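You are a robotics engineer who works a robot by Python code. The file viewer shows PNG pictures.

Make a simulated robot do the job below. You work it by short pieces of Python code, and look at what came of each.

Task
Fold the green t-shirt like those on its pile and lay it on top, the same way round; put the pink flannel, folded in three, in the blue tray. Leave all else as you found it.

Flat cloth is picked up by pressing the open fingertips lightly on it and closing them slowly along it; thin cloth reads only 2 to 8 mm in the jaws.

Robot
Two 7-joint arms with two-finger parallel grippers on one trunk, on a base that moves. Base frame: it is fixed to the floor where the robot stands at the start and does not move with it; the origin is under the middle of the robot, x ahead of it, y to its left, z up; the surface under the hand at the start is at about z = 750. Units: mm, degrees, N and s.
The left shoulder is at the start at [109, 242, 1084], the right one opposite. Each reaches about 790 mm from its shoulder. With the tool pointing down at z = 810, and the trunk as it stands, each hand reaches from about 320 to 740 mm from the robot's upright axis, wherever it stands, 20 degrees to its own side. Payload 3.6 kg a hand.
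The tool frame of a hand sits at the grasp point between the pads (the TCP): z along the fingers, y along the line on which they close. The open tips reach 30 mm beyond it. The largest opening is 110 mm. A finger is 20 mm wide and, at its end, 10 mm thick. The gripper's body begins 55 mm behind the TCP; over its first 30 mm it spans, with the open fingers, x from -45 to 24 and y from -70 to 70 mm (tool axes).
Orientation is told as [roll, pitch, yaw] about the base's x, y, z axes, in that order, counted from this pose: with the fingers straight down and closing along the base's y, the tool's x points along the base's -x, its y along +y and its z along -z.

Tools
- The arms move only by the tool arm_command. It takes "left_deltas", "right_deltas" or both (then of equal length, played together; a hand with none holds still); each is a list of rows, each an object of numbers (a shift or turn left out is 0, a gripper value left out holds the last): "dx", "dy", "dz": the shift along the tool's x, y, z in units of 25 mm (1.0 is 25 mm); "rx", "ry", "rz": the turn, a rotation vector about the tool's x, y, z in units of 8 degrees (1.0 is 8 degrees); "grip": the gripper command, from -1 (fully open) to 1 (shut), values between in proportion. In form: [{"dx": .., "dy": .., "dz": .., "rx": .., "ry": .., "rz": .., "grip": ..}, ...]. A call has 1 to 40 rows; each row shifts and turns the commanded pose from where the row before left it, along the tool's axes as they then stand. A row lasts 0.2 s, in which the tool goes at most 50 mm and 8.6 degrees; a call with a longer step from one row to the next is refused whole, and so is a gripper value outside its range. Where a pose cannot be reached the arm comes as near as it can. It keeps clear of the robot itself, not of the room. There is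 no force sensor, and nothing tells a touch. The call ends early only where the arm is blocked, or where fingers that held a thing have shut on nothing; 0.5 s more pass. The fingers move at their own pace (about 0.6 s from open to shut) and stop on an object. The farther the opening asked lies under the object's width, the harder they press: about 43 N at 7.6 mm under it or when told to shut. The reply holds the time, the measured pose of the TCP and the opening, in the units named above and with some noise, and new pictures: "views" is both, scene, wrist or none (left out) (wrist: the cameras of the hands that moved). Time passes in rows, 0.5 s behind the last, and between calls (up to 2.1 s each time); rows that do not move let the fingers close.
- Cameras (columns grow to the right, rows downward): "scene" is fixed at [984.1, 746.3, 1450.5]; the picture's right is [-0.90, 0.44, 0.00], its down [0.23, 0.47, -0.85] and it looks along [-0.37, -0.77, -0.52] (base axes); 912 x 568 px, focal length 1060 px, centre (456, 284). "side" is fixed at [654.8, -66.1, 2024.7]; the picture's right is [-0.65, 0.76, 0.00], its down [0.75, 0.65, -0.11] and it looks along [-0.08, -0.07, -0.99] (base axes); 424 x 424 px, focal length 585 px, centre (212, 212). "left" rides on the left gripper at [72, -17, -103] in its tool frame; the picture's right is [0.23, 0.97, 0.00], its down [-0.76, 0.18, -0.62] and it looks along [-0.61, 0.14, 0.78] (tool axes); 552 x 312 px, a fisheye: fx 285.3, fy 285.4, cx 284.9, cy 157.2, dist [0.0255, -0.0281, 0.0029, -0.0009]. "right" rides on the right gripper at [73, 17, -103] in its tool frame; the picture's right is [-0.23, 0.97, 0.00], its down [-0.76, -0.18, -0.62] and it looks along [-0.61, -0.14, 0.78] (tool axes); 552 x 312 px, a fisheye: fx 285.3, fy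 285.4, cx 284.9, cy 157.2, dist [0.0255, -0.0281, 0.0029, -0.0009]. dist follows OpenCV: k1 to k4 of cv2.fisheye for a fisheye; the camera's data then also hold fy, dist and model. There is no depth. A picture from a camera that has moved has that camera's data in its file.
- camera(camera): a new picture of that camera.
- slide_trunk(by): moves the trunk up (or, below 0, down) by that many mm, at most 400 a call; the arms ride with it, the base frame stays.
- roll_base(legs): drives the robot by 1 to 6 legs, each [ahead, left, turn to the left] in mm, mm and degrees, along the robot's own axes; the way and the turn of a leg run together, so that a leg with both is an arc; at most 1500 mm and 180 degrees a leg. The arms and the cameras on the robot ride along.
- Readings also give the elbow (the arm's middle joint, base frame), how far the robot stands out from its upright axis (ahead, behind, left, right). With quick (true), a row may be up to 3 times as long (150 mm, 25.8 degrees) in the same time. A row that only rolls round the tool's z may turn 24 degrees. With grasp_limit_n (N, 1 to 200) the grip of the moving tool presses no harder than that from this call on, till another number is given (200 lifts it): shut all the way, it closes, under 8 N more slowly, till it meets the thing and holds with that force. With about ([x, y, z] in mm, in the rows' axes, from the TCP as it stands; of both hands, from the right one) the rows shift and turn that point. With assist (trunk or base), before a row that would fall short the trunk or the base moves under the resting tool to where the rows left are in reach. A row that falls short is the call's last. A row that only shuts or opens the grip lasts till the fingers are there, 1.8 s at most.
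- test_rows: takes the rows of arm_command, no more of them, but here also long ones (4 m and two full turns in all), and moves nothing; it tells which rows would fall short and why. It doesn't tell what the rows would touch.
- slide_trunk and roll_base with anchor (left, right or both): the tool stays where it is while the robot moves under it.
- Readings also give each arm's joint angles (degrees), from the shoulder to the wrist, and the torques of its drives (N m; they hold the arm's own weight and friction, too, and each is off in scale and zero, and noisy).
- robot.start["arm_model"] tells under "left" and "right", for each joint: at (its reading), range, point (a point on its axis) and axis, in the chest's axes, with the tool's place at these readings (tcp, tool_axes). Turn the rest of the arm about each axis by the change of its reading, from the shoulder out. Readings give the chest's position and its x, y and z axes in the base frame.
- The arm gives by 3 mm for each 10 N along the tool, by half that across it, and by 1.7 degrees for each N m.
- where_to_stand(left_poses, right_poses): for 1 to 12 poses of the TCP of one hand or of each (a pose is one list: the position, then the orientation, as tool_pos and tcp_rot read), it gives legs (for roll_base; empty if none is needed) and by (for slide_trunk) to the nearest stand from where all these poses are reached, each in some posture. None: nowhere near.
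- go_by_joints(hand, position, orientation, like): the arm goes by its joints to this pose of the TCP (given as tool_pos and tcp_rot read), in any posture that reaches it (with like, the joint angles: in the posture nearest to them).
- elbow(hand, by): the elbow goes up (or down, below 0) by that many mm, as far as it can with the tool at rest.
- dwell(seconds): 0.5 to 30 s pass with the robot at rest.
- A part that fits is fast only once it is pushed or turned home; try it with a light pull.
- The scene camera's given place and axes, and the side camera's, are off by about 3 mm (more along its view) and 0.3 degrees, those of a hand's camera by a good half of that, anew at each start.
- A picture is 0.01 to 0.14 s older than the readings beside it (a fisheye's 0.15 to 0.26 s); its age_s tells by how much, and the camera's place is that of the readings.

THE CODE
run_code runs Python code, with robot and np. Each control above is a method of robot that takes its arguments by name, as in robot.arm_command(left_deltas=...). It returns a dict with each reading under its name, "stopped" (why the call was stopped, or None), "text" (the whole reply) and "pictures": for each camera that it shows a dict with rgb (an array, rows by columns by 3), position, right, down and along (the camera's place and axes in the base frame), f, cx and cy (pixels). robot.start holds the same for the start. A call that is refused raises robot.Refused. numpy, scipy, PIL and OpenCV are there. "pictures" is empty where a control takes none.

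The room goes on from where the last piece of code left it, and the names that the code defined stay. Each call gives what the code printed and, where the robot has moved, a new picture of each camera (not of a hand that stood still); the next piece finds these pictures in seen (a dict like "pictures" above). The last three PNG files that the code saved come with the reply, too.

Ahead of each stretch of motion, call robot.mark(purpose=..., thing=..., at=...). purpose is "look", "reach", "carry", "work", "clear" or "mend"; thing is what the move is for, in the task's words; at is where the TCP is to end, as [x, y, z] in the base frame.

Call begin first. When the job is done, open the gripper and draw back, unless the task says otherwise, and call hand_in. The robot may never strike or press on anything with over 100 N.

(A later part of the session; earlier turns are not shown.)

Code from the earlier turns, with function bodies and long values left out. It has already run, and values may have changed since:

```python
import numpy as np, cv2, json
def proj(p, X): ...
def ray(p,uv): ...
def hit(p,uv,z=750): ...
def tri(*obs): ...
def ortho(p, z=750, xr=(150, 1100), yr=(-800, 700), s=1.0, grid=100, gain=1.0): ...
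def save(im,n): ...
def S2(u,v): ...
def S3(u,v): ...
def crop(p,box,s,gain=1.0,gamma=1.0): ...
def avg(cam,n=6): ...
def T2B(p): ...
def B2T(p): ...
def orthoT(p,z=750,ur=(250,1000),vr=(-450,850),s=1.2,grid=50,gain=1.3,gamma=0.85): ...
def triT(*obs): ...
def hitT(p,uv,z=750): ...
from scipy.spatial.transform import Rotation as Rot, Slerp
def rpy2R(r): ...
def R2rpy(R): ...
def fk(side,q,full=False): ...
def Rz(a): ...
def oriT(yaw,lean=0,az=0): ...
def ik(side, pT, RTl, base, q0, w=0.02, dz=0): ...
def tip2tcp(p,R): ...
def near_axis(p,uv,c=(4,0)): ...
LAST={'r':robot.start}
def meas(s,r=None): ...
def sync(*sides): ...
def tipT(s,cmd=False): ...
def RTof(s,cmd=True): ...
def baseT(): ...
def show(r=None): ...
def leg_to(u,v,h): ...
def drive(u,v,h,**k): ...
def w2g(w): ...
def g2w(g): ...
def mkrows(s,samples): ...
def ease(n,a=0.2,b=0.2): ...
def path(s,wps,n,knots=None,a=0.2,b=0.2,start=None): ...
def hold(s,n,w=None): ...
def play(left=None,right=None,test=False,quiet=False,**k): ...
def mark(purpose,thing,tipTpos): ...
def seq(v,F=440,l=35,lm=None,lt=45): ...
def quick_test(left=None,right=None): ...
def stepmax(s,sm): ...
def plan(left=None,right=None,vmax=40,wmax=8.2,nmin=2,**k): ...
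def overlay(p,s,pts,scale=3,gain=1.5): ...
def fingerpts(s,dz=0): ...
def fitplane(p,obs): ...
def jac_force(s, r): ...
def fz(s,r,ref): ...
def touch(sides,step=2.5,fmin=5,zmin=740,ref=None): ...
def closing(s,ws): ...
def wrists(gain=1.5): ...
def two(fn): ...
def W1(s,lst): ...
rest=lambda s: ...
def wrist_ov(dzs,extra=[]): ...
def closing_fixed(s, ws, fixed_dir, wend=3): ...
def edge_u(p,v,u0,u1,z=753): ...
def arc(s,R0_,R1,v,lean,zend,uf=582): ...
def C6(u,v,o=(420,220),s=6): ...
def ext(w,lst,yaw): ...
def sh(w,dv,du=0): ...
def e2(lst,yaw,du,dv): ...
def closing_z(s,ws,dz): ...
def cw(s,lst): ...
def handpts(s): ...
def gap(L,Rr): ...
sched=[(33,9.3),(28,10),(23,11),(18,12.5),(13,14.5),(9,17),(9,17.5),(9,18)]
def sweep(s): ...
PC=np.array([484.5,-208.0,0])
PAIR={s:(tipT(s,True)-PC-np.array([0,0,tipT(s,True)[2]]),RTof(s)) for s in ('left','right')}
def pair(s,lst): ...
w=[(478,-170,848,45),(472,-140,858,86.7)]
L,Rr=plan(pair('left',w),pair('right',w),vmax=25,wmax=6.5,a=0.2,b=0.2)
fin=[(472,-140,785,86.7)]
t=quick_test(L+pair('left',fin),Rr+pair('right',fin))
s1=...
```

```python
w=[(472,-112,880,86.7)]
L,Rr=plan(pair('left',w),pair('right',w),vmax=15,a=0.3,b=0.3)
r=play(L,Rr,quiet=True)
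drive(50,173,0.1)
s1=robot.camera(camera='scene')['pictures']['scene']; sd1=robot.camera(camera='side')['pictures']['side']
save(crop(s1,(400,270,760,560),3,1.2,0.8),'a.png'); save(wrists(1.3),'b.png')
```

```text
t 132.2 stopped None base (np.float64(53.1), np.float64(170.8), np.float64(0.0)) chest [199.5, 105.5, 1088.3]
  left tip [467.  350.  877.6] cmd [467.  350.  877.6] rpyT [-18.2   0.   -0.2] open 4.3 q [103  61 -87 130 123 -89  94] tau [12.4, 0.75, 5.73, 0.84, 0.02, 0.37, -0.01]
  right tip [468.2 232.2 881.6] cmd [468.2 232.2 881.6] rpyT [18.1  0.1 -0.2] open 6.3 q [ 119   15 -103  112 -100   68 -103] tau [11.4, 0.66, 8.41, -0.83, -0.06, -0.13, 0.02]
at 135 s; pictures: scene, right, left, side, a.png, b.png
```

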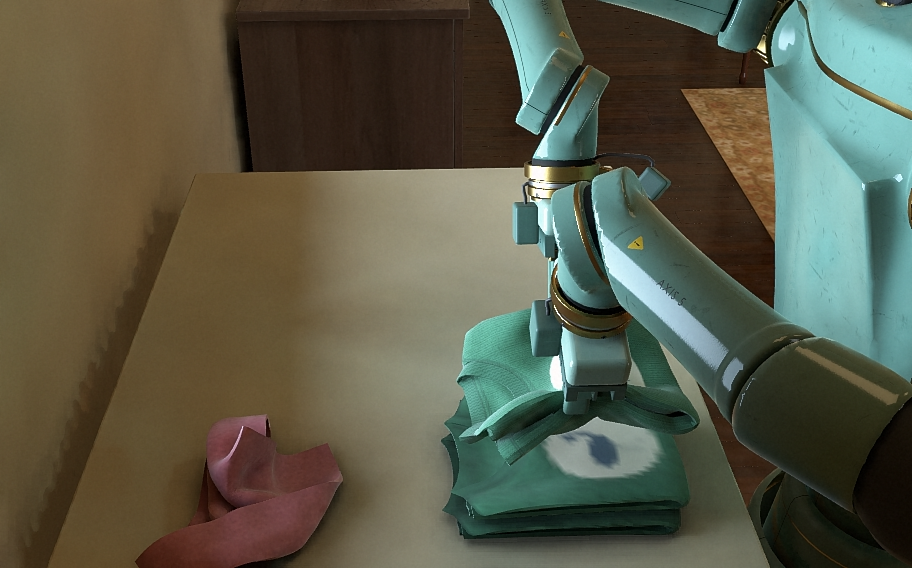

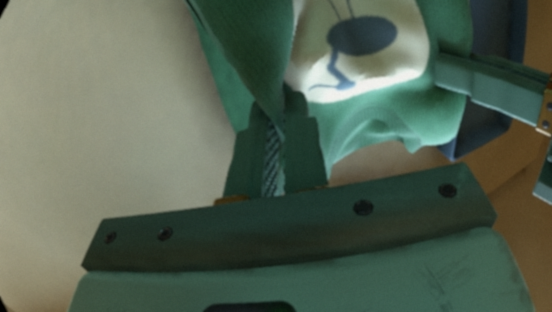

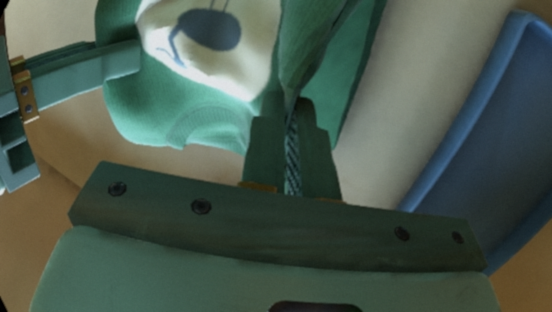

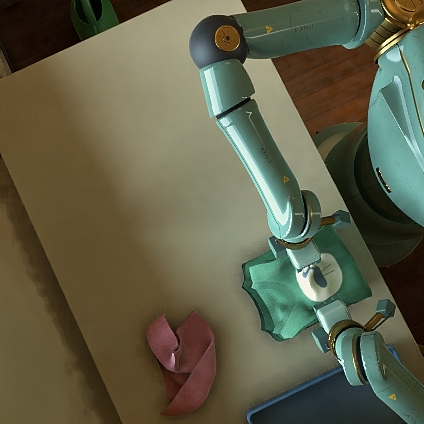

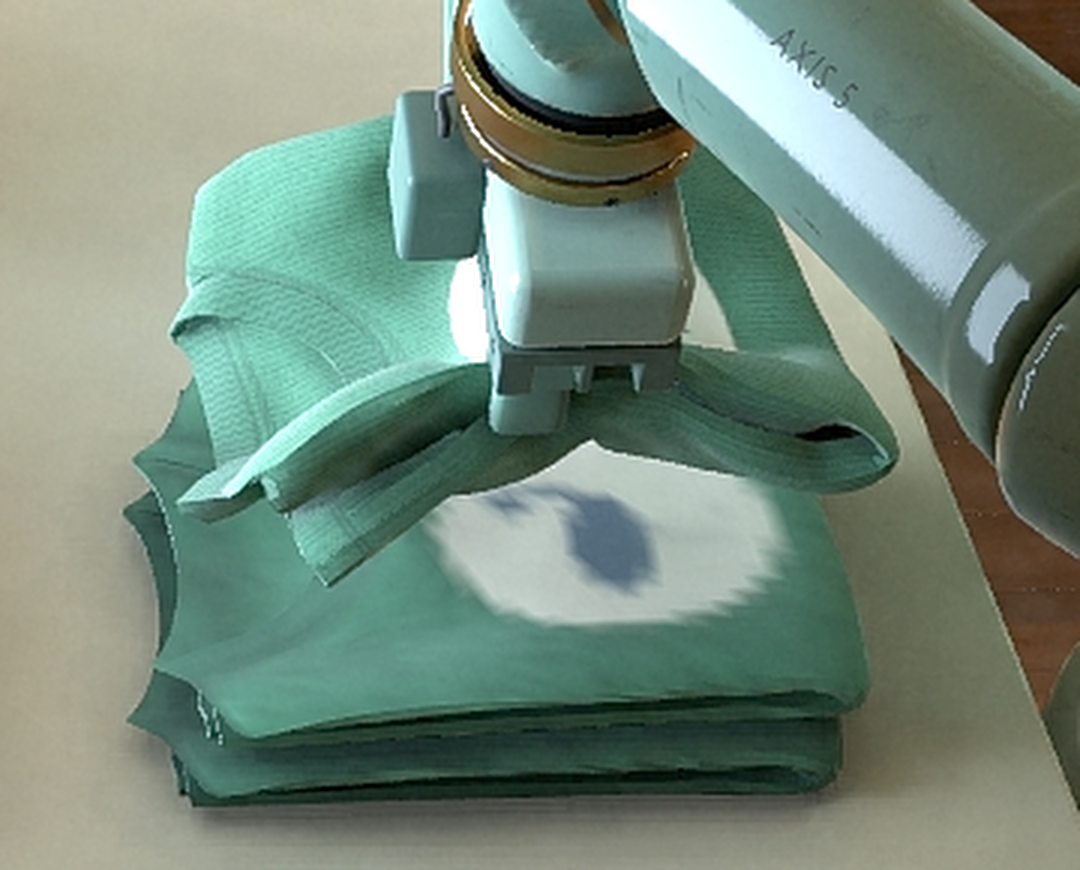

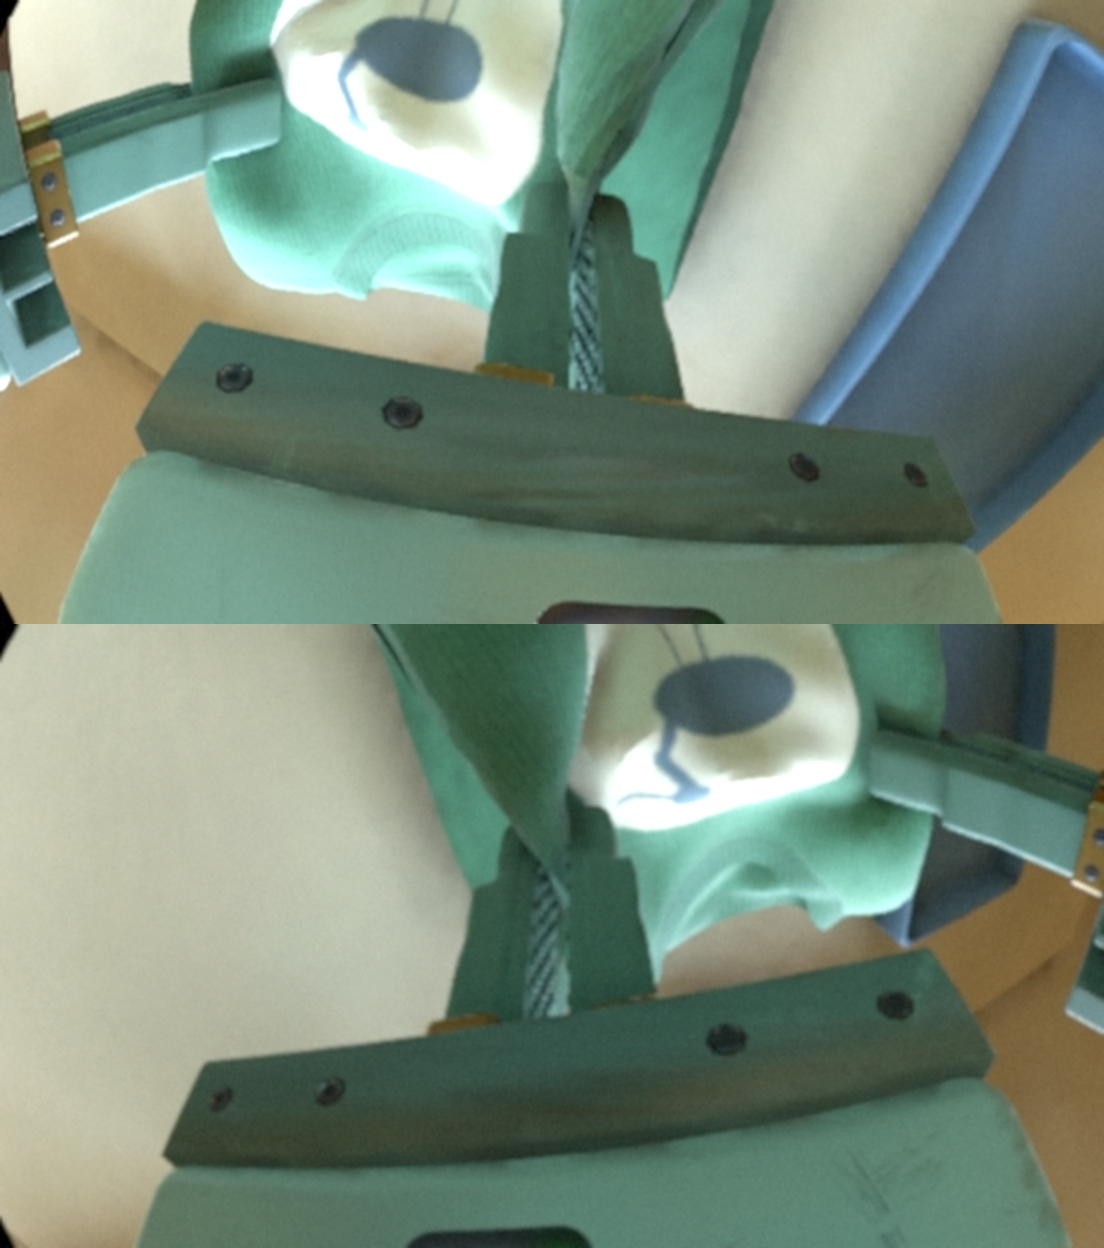

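```python
pl,pr=seen['left'],seen['right']
print([hitT(pl,S2(*p),779) for p in [(668,290),(700,170),(748,30)]],[hitT(pr,S2(a,b-624),783) for a,b in [(472,885),(440,800),(400,700)]])
def pair2(s,lst):
    d,R=PAIR[s]; a=86.7; return [(np.array([u,v,z+(-2.2 if s=='left' else 2.2)])+Rz(a)@d,Rz(a)@R,None) for u,v,z in lst]
w=[(494,291,858),(492,291,840),(474,291,820),(468,291,806)]
L,Rr=plan(pair2('left',w),pair2('right',w),vmax=12,a=0.2,b=0.2)
print(len(L),quick_test(L,Rr))
r=play(L,Rr); print(B2T(r['left_elbow']).round())
s1=robot.camera(camera='scene')['pictures']['scene']; sd1=robot.camera(camera='side')['pictures']['side']
save(crop(s1,(400,300,760,560),3,1.2,0.8),'a.png'); save(wrists(1.3),'b.png')
```

```text
[array([538.2, 384.4, 779. ]), array([476.7, 378.4, 779. ]), array([414.4, 377.6, 779. ])] [array([524.5, 201.7, 783. ]), array([480.3, 202.1, 783. ]), array([434.1, 201.1, 783. ])]
10 every row is in reach
t 140.0 stopped None base (np.float64(53.1), np.float64(170.8), np.float64(0.0)) chest [199.2, 105.1, 1088.4]
  left tip [467.5 350.3 804.5] cmd [468.  350.1 803.8] rpyT [-18.2   0.   -0.2] open 4.3 q [ 92  60 -90 128 108 -81  89] tau [11.97, 1.89, 4.72, 2.6, 0.01, 0.29, 0.08]
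  right tip [467.6 231.2 809.3] cmd [468.  231.9 808.2] rpyT [18.1  0.1 -0.2] open 6.3 q [ 112   14 -110  111 -109   62  -98] tau [11.37, -0.02, 7.73, 0.1, -0.08, -0.11, 0.03]
[ 334.  674. 1044.]
at 141 s; pictures: scene, right, left, side, a.png, b.png
```

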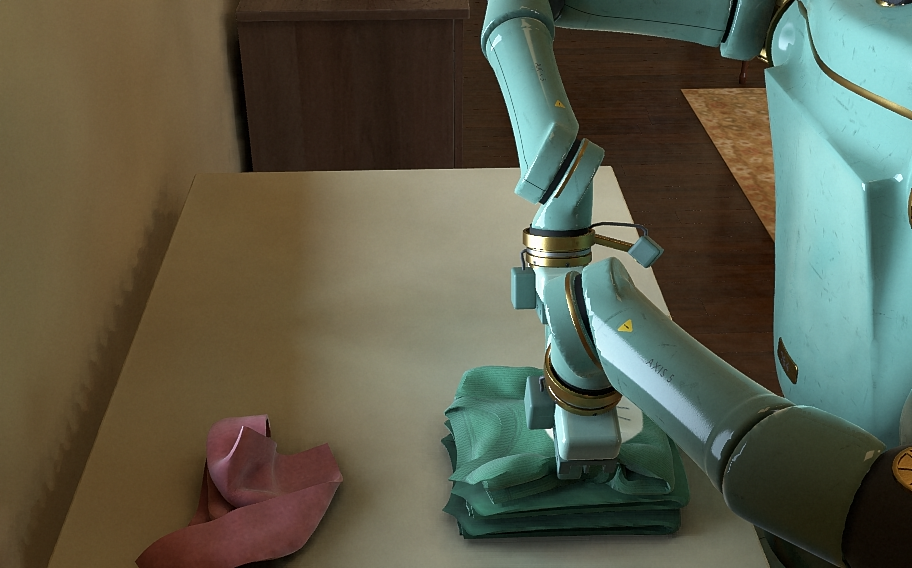

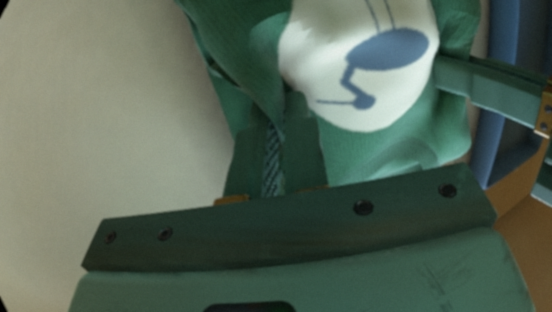

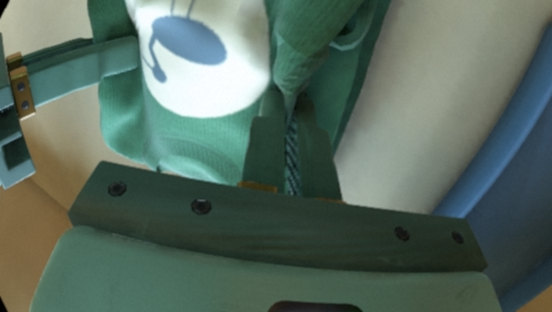

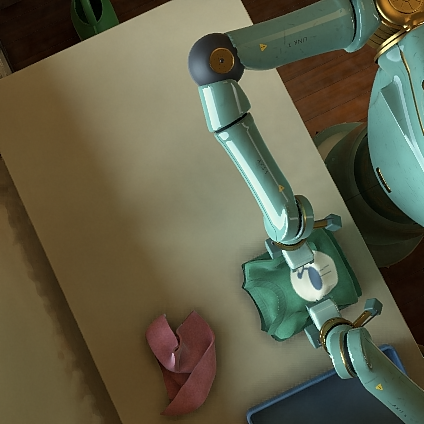

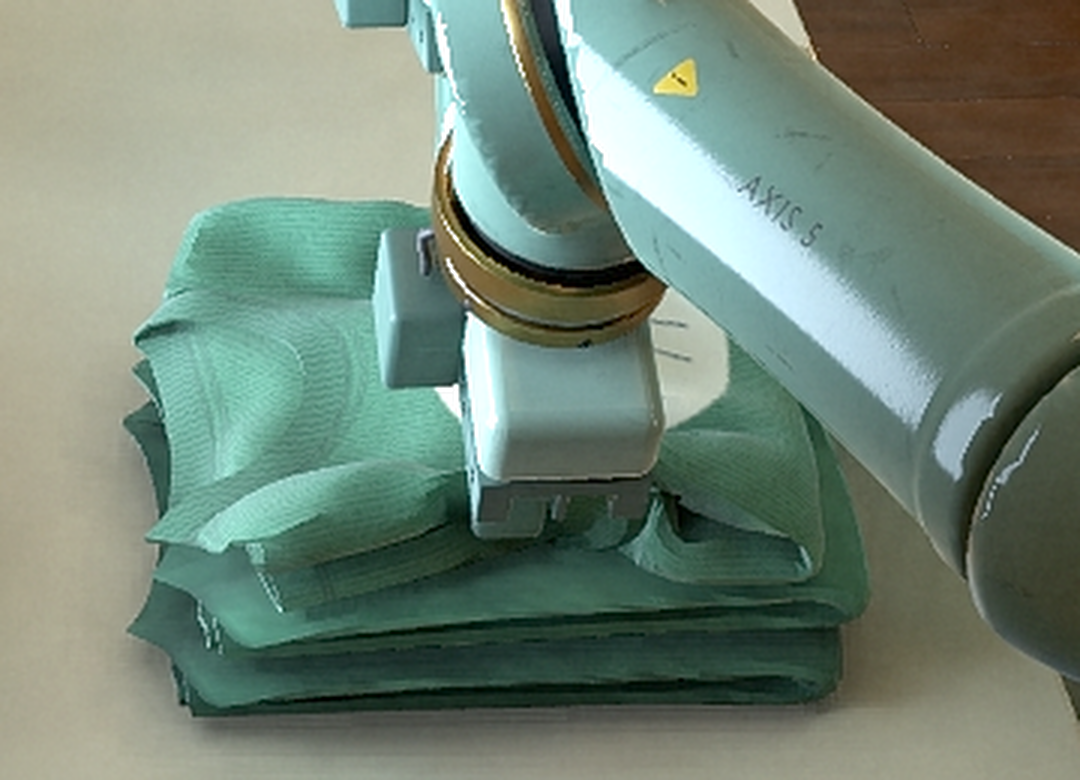

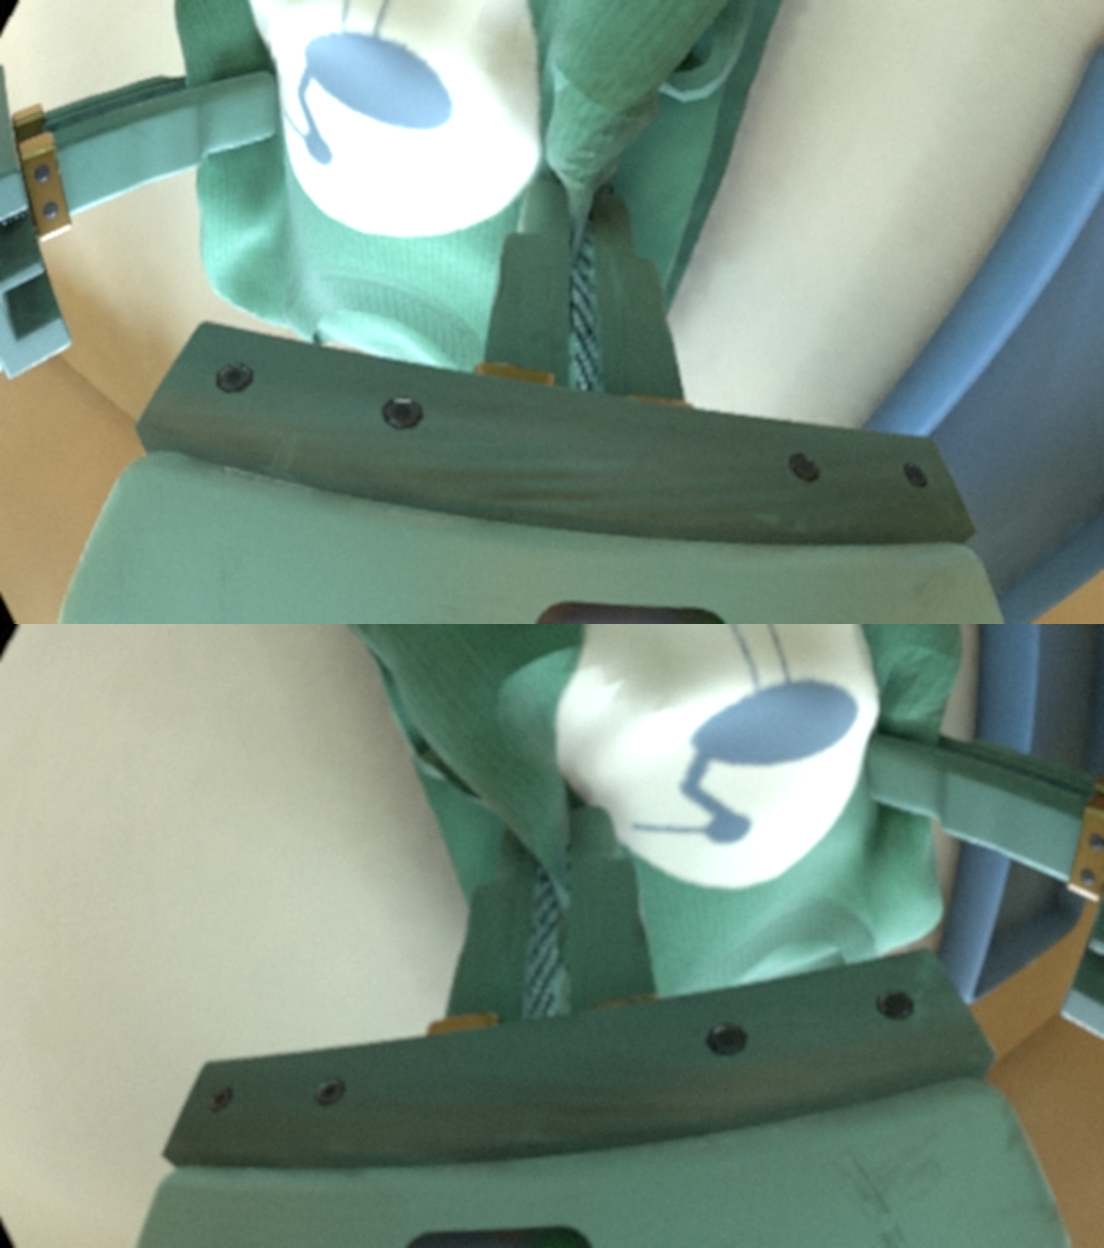

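```python
mark('mend','green t-shirt',(466,350,791))
def Ry(a): return Rot.from_euler('y',a,degrees=True).as_matrix()
def pair3(s,lst):
    d,R=PAIR[s]; a=86.7; return [(np.array([u,v,z+(-2.2 if s=='left' else 2.2)])+Rz(a)@d,Ry(p)@Rz(a)@R,None) for u,v,z,p in lst]
w=[(480,290.5,830,19)]
L,Rr=plan(pair3('left',w),pair3('right',w),vmax=12,wmax=5,a=0.3,b=0.3)
print(len(L),quick_test(L,Rr))
r=play(L,Rr)
s1=robot.camera(camera='scene')['pictures']['scene']
save(crop(s1,(400,300,760,560),3,1.2,0.8),'a.png'); save(wrists(1.3),'b.png')
```

```text
6 every row is in reach
t 142.3 stopped None base (np.float64(53.1), np.float64(170.8), np.float64(0.0)) chest [199.5, 105.0, 1088.3]
  left tip [480.4 348.7 828. ] cmd [480.  349.6 827.8] rpyT [-18.   18.9  -0.2] open 4.3 q [ 98  52 -92 110 138 -95  86] tau [14.78, 1.41, 6.04, 1.97, 0.25, 0.34, 0.08]
  right tip [480.1 230.4 832.5] cmd [480.  231.4 832.2] rpyT [18.  19.1 -0.4] open 6.3 q [ 108   14 -104   94  -85   74 -125] tau [13.1, -0.33, 8.86, -0.4, 0.33, 0.06, -0.01]
at 142 s; pictures: scene, right, left, side, a.png, b.png
```

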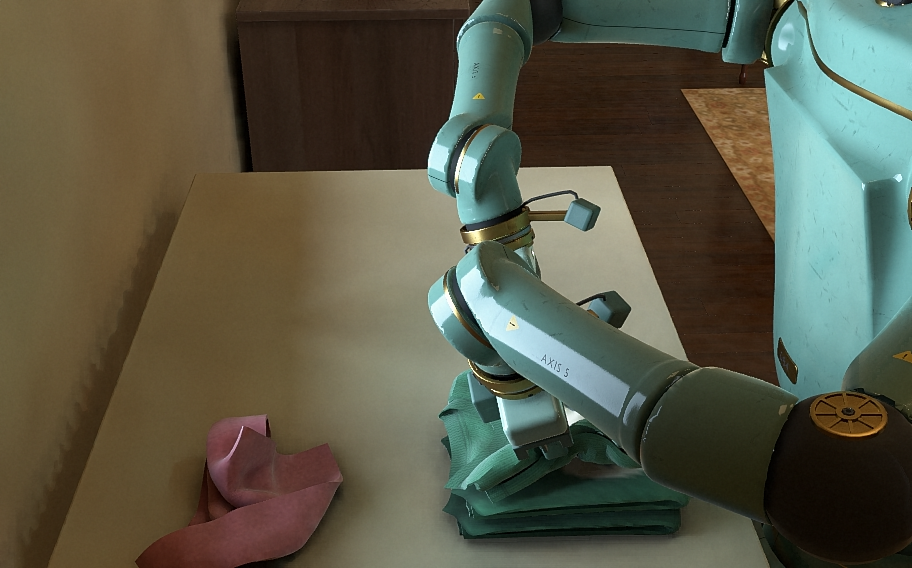

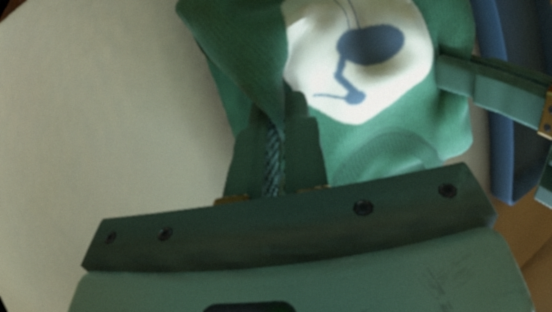

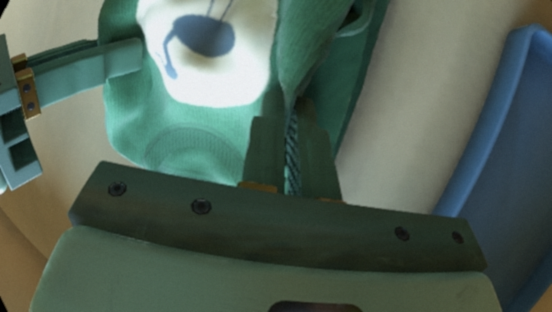

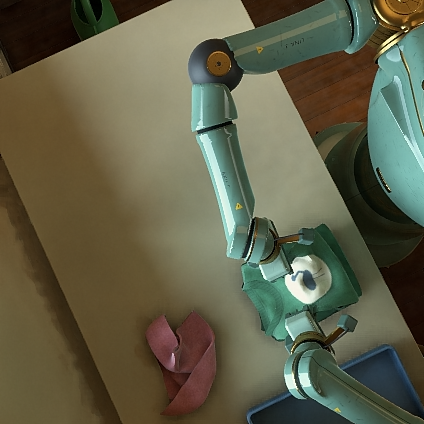

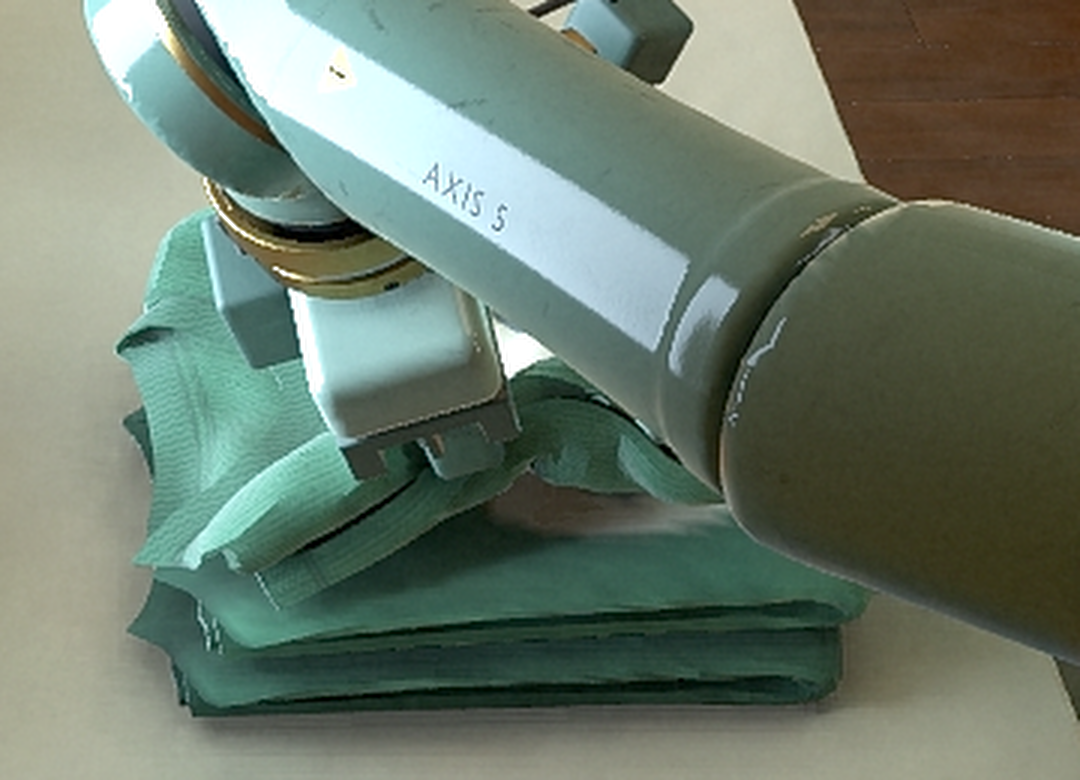

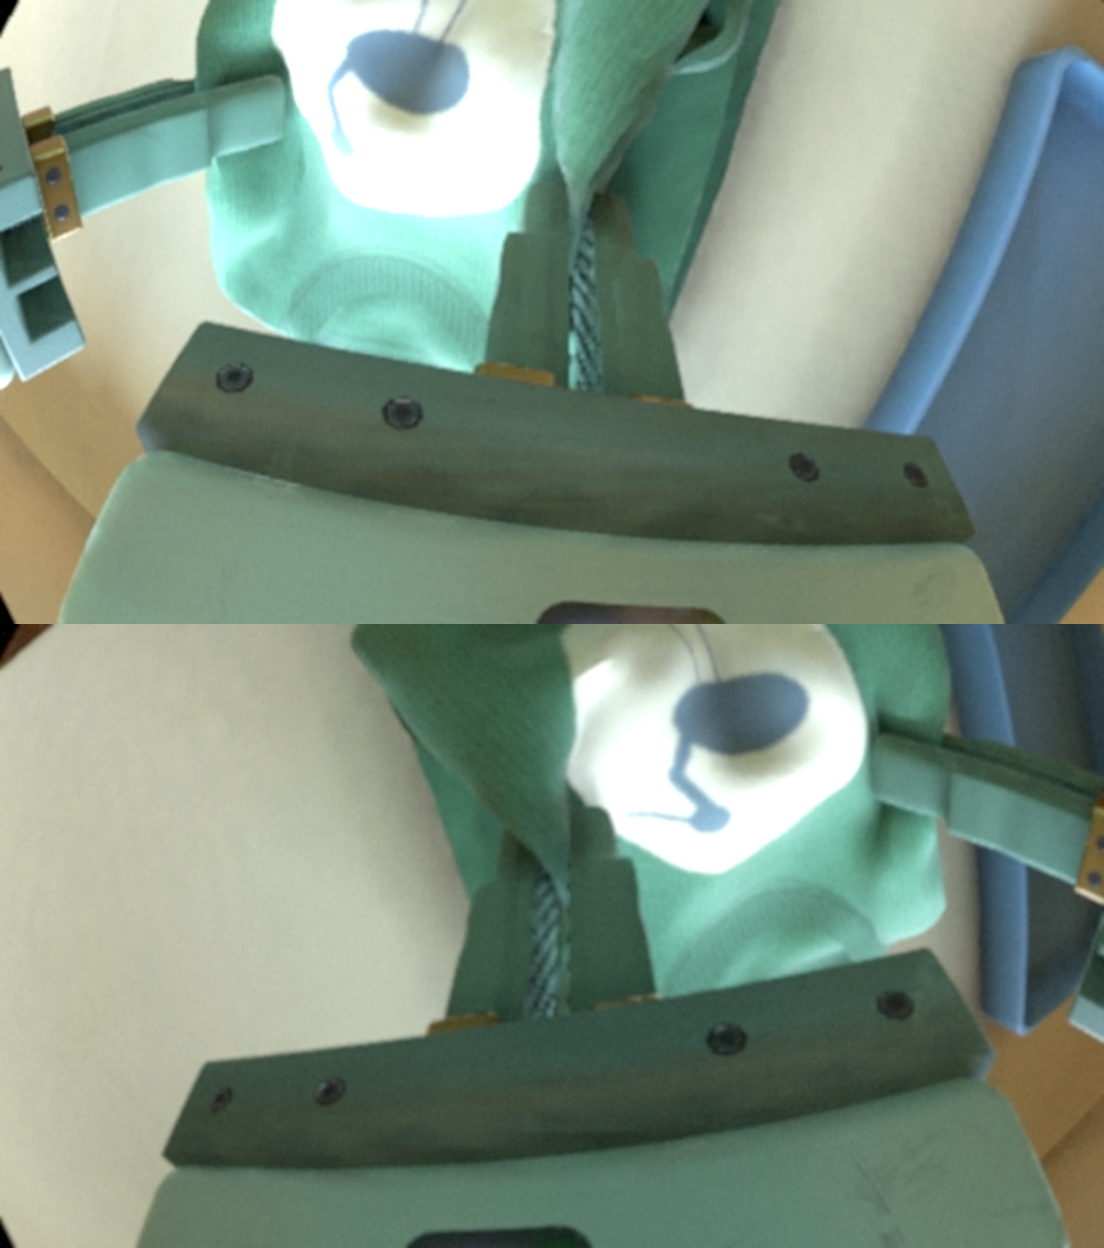

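```python
mark('carry','green t-shirt',(468,350,791))
w=[(472,290.5,808,12),(468,290.5,793.5,0)]
L,Rr=plan(pair3('left',w),pair3('right',w),vmax=9,wmax=5,a=0.25,b=0.4)
ref=LAST['r']; r=play(L,Rr); print([fz(s,r,ref) for s in ('left','right')])
mark('clear','green t-shirt',(468,365,795))
# open with the inner fingers still, then stroke the clamped edges outward
def side_w(s,lst):
    sg,az=(1,270) if s=='left' else (-1,90)
    return [(np.array([u,290.5+sg*d,z+(-2.2 if s=='left' else 2.2)]),oriT(0,l,az),w) for u,d,z,l,w in lst]
op=[(468,62,794,15,None),(468,66,794,12,15),(468,69,794,9,24),(468,75,794,6,None),(468,83,794,3,None),(468,91,793.5,0,None),(468,98,793.5,0,None),(468,102,793.5,0,None)]
L,Rr=side_w('left',op),side_w('right',op)
print(gap(L,Rr),quick_test(L,Rr))
r=play(L,Rr)
s1=robot.camera(camera='scene')['pictures']['scene']; sd1=robot.camera(camera='side')['pictures']['side']
save(crop(s1,(400,300,760,560),3,1.2,0.8),'a.png'); save(wrists(1.3),'b.png')
save(orthoT(sd1,z=800,vr=(150,450),ur=(320,620),s=3),'c.png')
```

```text
t 144.7 stopped None base (np.float64(53.1), np.float64(170.8), np.float64(0.0)) chest [197.7, 105.3, 1088.6]
  left tip [467.4 348.9 796.6] cmd [468.  349.6 791.3] rpyT [-18.5   0.1  -0.1] open 4.3 q [ 90  60 -90 127 107 -80  88] tau [8.49, 2.48, 1.77, 1.44, -0.78, -0.63, -0.12]
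  right tip [468.1 231.  801.3] cmd [468.  231.4 795.7] rpyT [18.5 -0.3 -0.4] open 6.3 q [ 111   14 -110  111 -110   61  -97] tau [8.11, 0.33, 2.4, 0.5, 0.04, 0.46, 0.03]
[17.212089220259887, 17.348470056061938]
[36, 33, 29, 30, 36, 42, 56, 64] every row is in reach
t 148.0 stopped None base (np.float64(53.1), np.float64(170.8), np.float64(0.0)) chest [198.9, 105.8, 1088.6]
  left tip [468.6 392.9 791.6] cmd [468.  392.5 791.3] rpyT [ 0.  -0.3 -0.2] open 25.1 q [ 98  55 -98 128 109 -98 103] tau [12.83, 0.52, 5.49, 2.09, -0.11, 0.03, -0.11]
  right tip [468.2 190.7 801.1] cmd [468.  188.5 795.7] rpyT [ 1.1 -0.3  0.3] open 24.8 q [ 118    7 -115  108 -105   74 -104] tau [8.35, 0.73, 1.22, -0.11, 0.04, 0.78, 0.04]
at 148 s; pictures: scene, right, left, side, a.png, b.png, c.png
```

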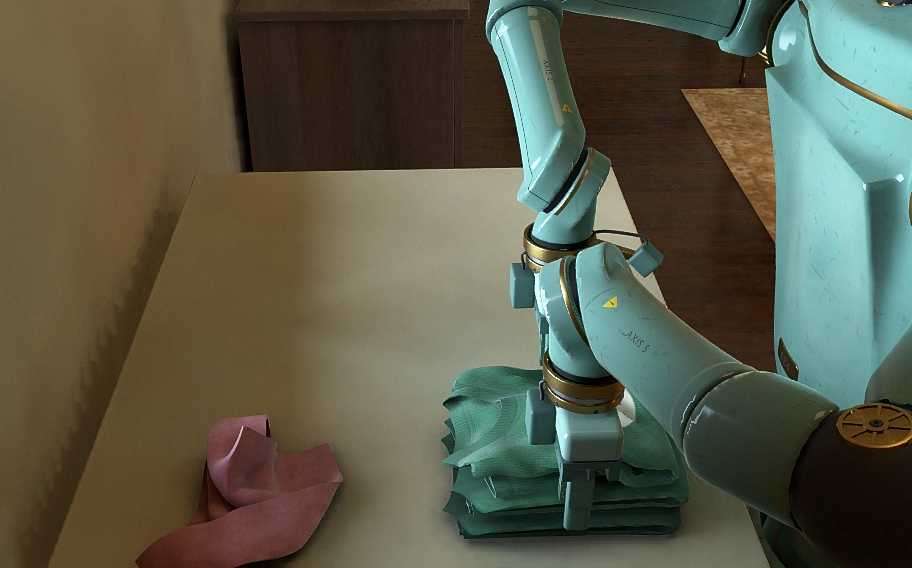

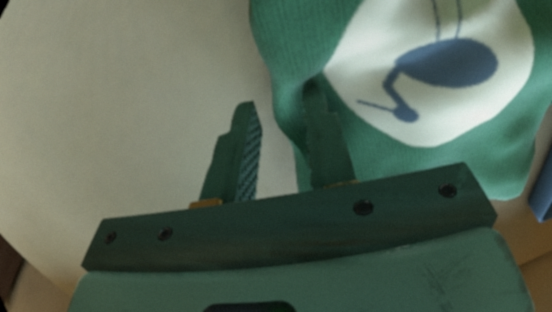

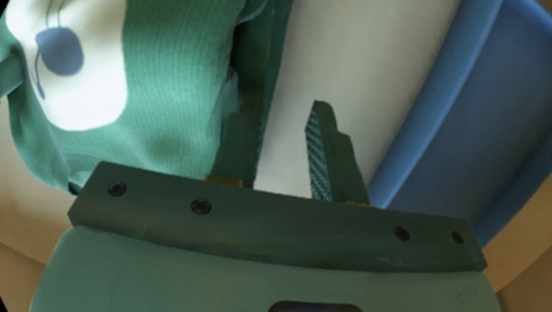

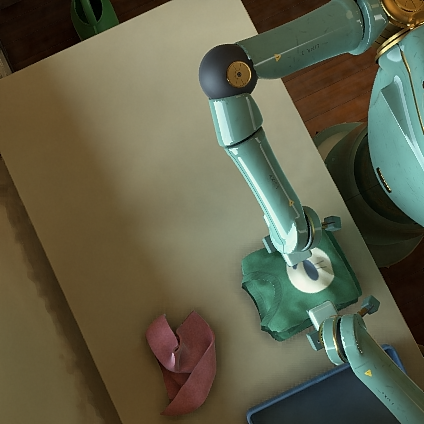

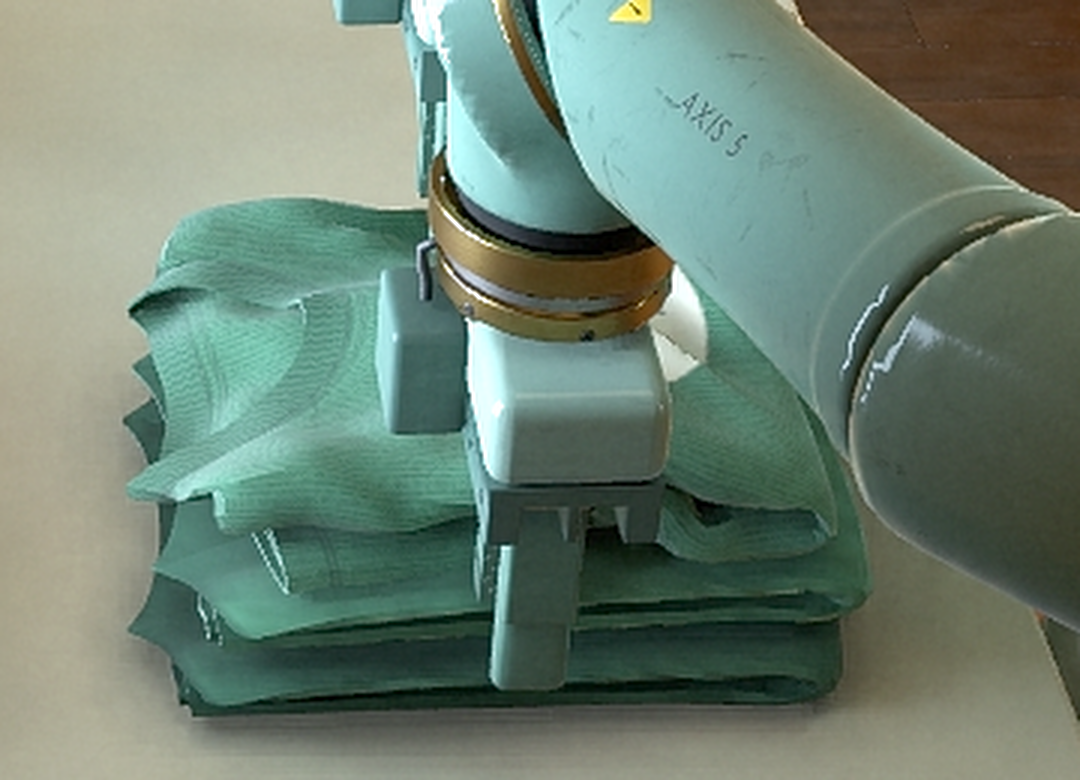

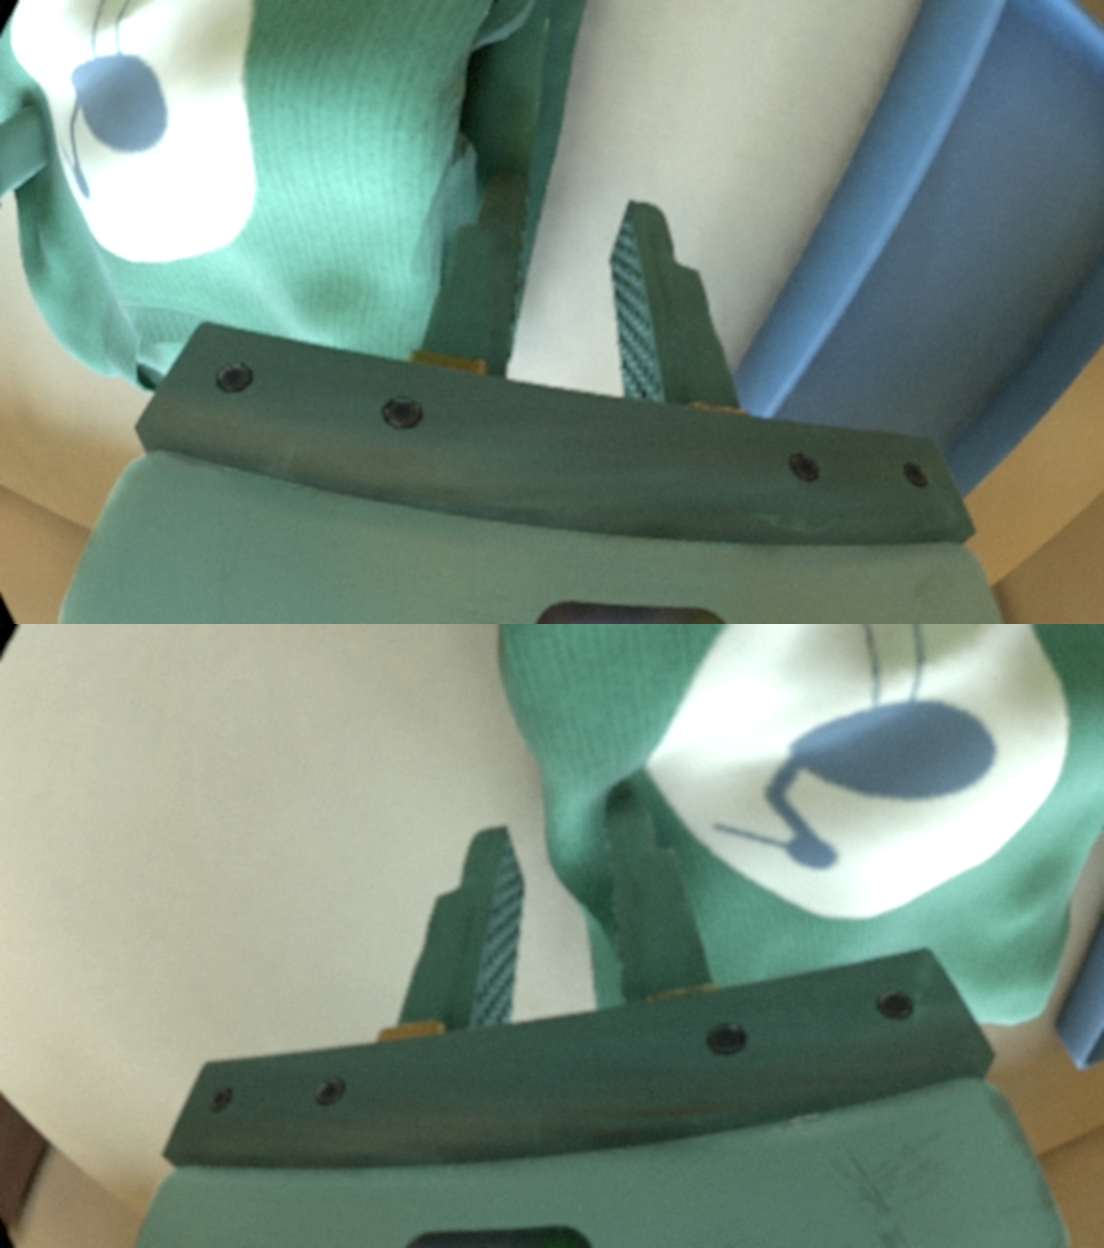

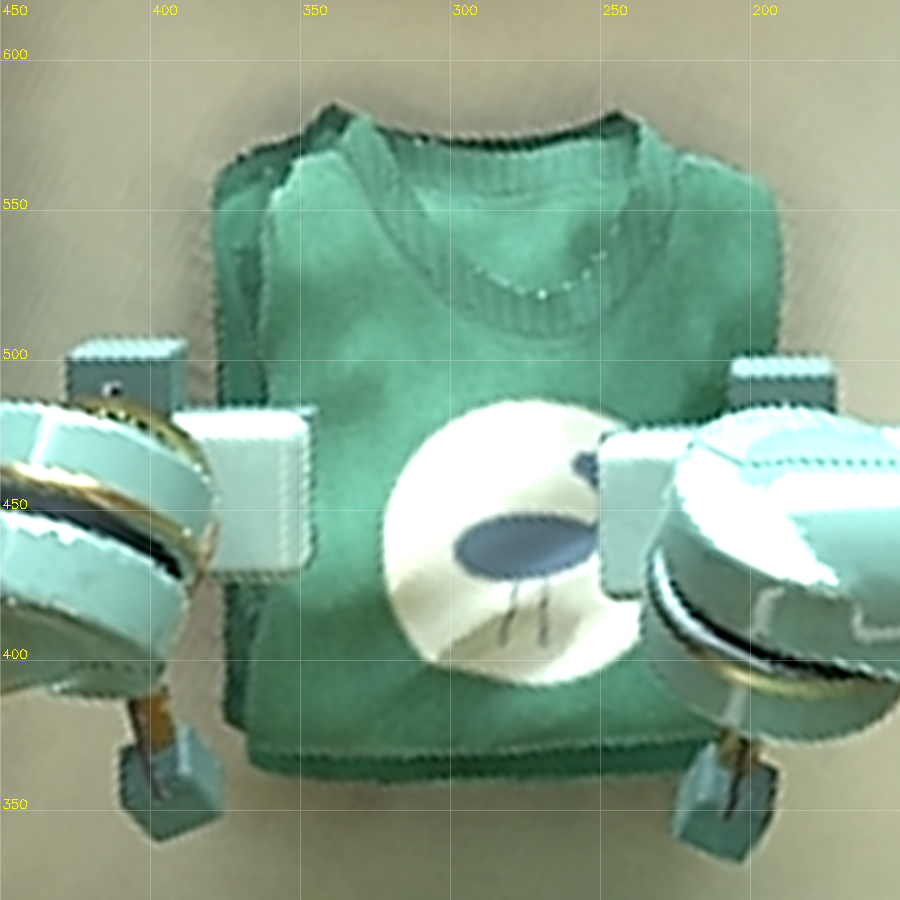

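```python
mark('clear','green t-shirt',(430,405,850))
L,Rr=plan([((468,395,815),oriT(0),None),((440,410,850),oriT(0),None)],[((468,189,820),oriT(0),None),((440,160,854),oriT(0),None)],vmax=20,a=0.3,b=0.3)
r=play(L,Rr)
s1=avg('scene',2); sd1=avg('side',3)
save(crop(s1,(400,300,760,560),4,1.2,0.8),'a.png'); save(wrists(1.3),'b.png')
save(orthoT(sd1,z=800,vr=(150,450),ur=(320,620),s=3),'c.png')
```

```text
t 149.8 stopped None base (np.float64(53.1), np.float64(170.8), np.float64(0.0)) chest [199.3, 105.0, 1088.2]
  left tip [440.2 410.1 849.5] cmd [440. 410. 850.] rpyT [ 0.  -0.2 -0.1] open 25.1 q [ 107   61  -96  136  121 -104  107] tau [12.54, 0.15, 4.88, 1.19, -0.11, -0.03, -0.06]
  right tip [440.3 159.4 854.7] cmd [440. 160. 854.] rpyT [ 0.2 -0.1  0.2] open 24.1 q [ 125   13 -111  119 -101   78 -103] tau [10.48, 0.47, 7.09, -1.33, -0.02, 0.05, 0.0]
at 150 s; pictures: scene, right, left, side, a.png, b.png, c.png
```

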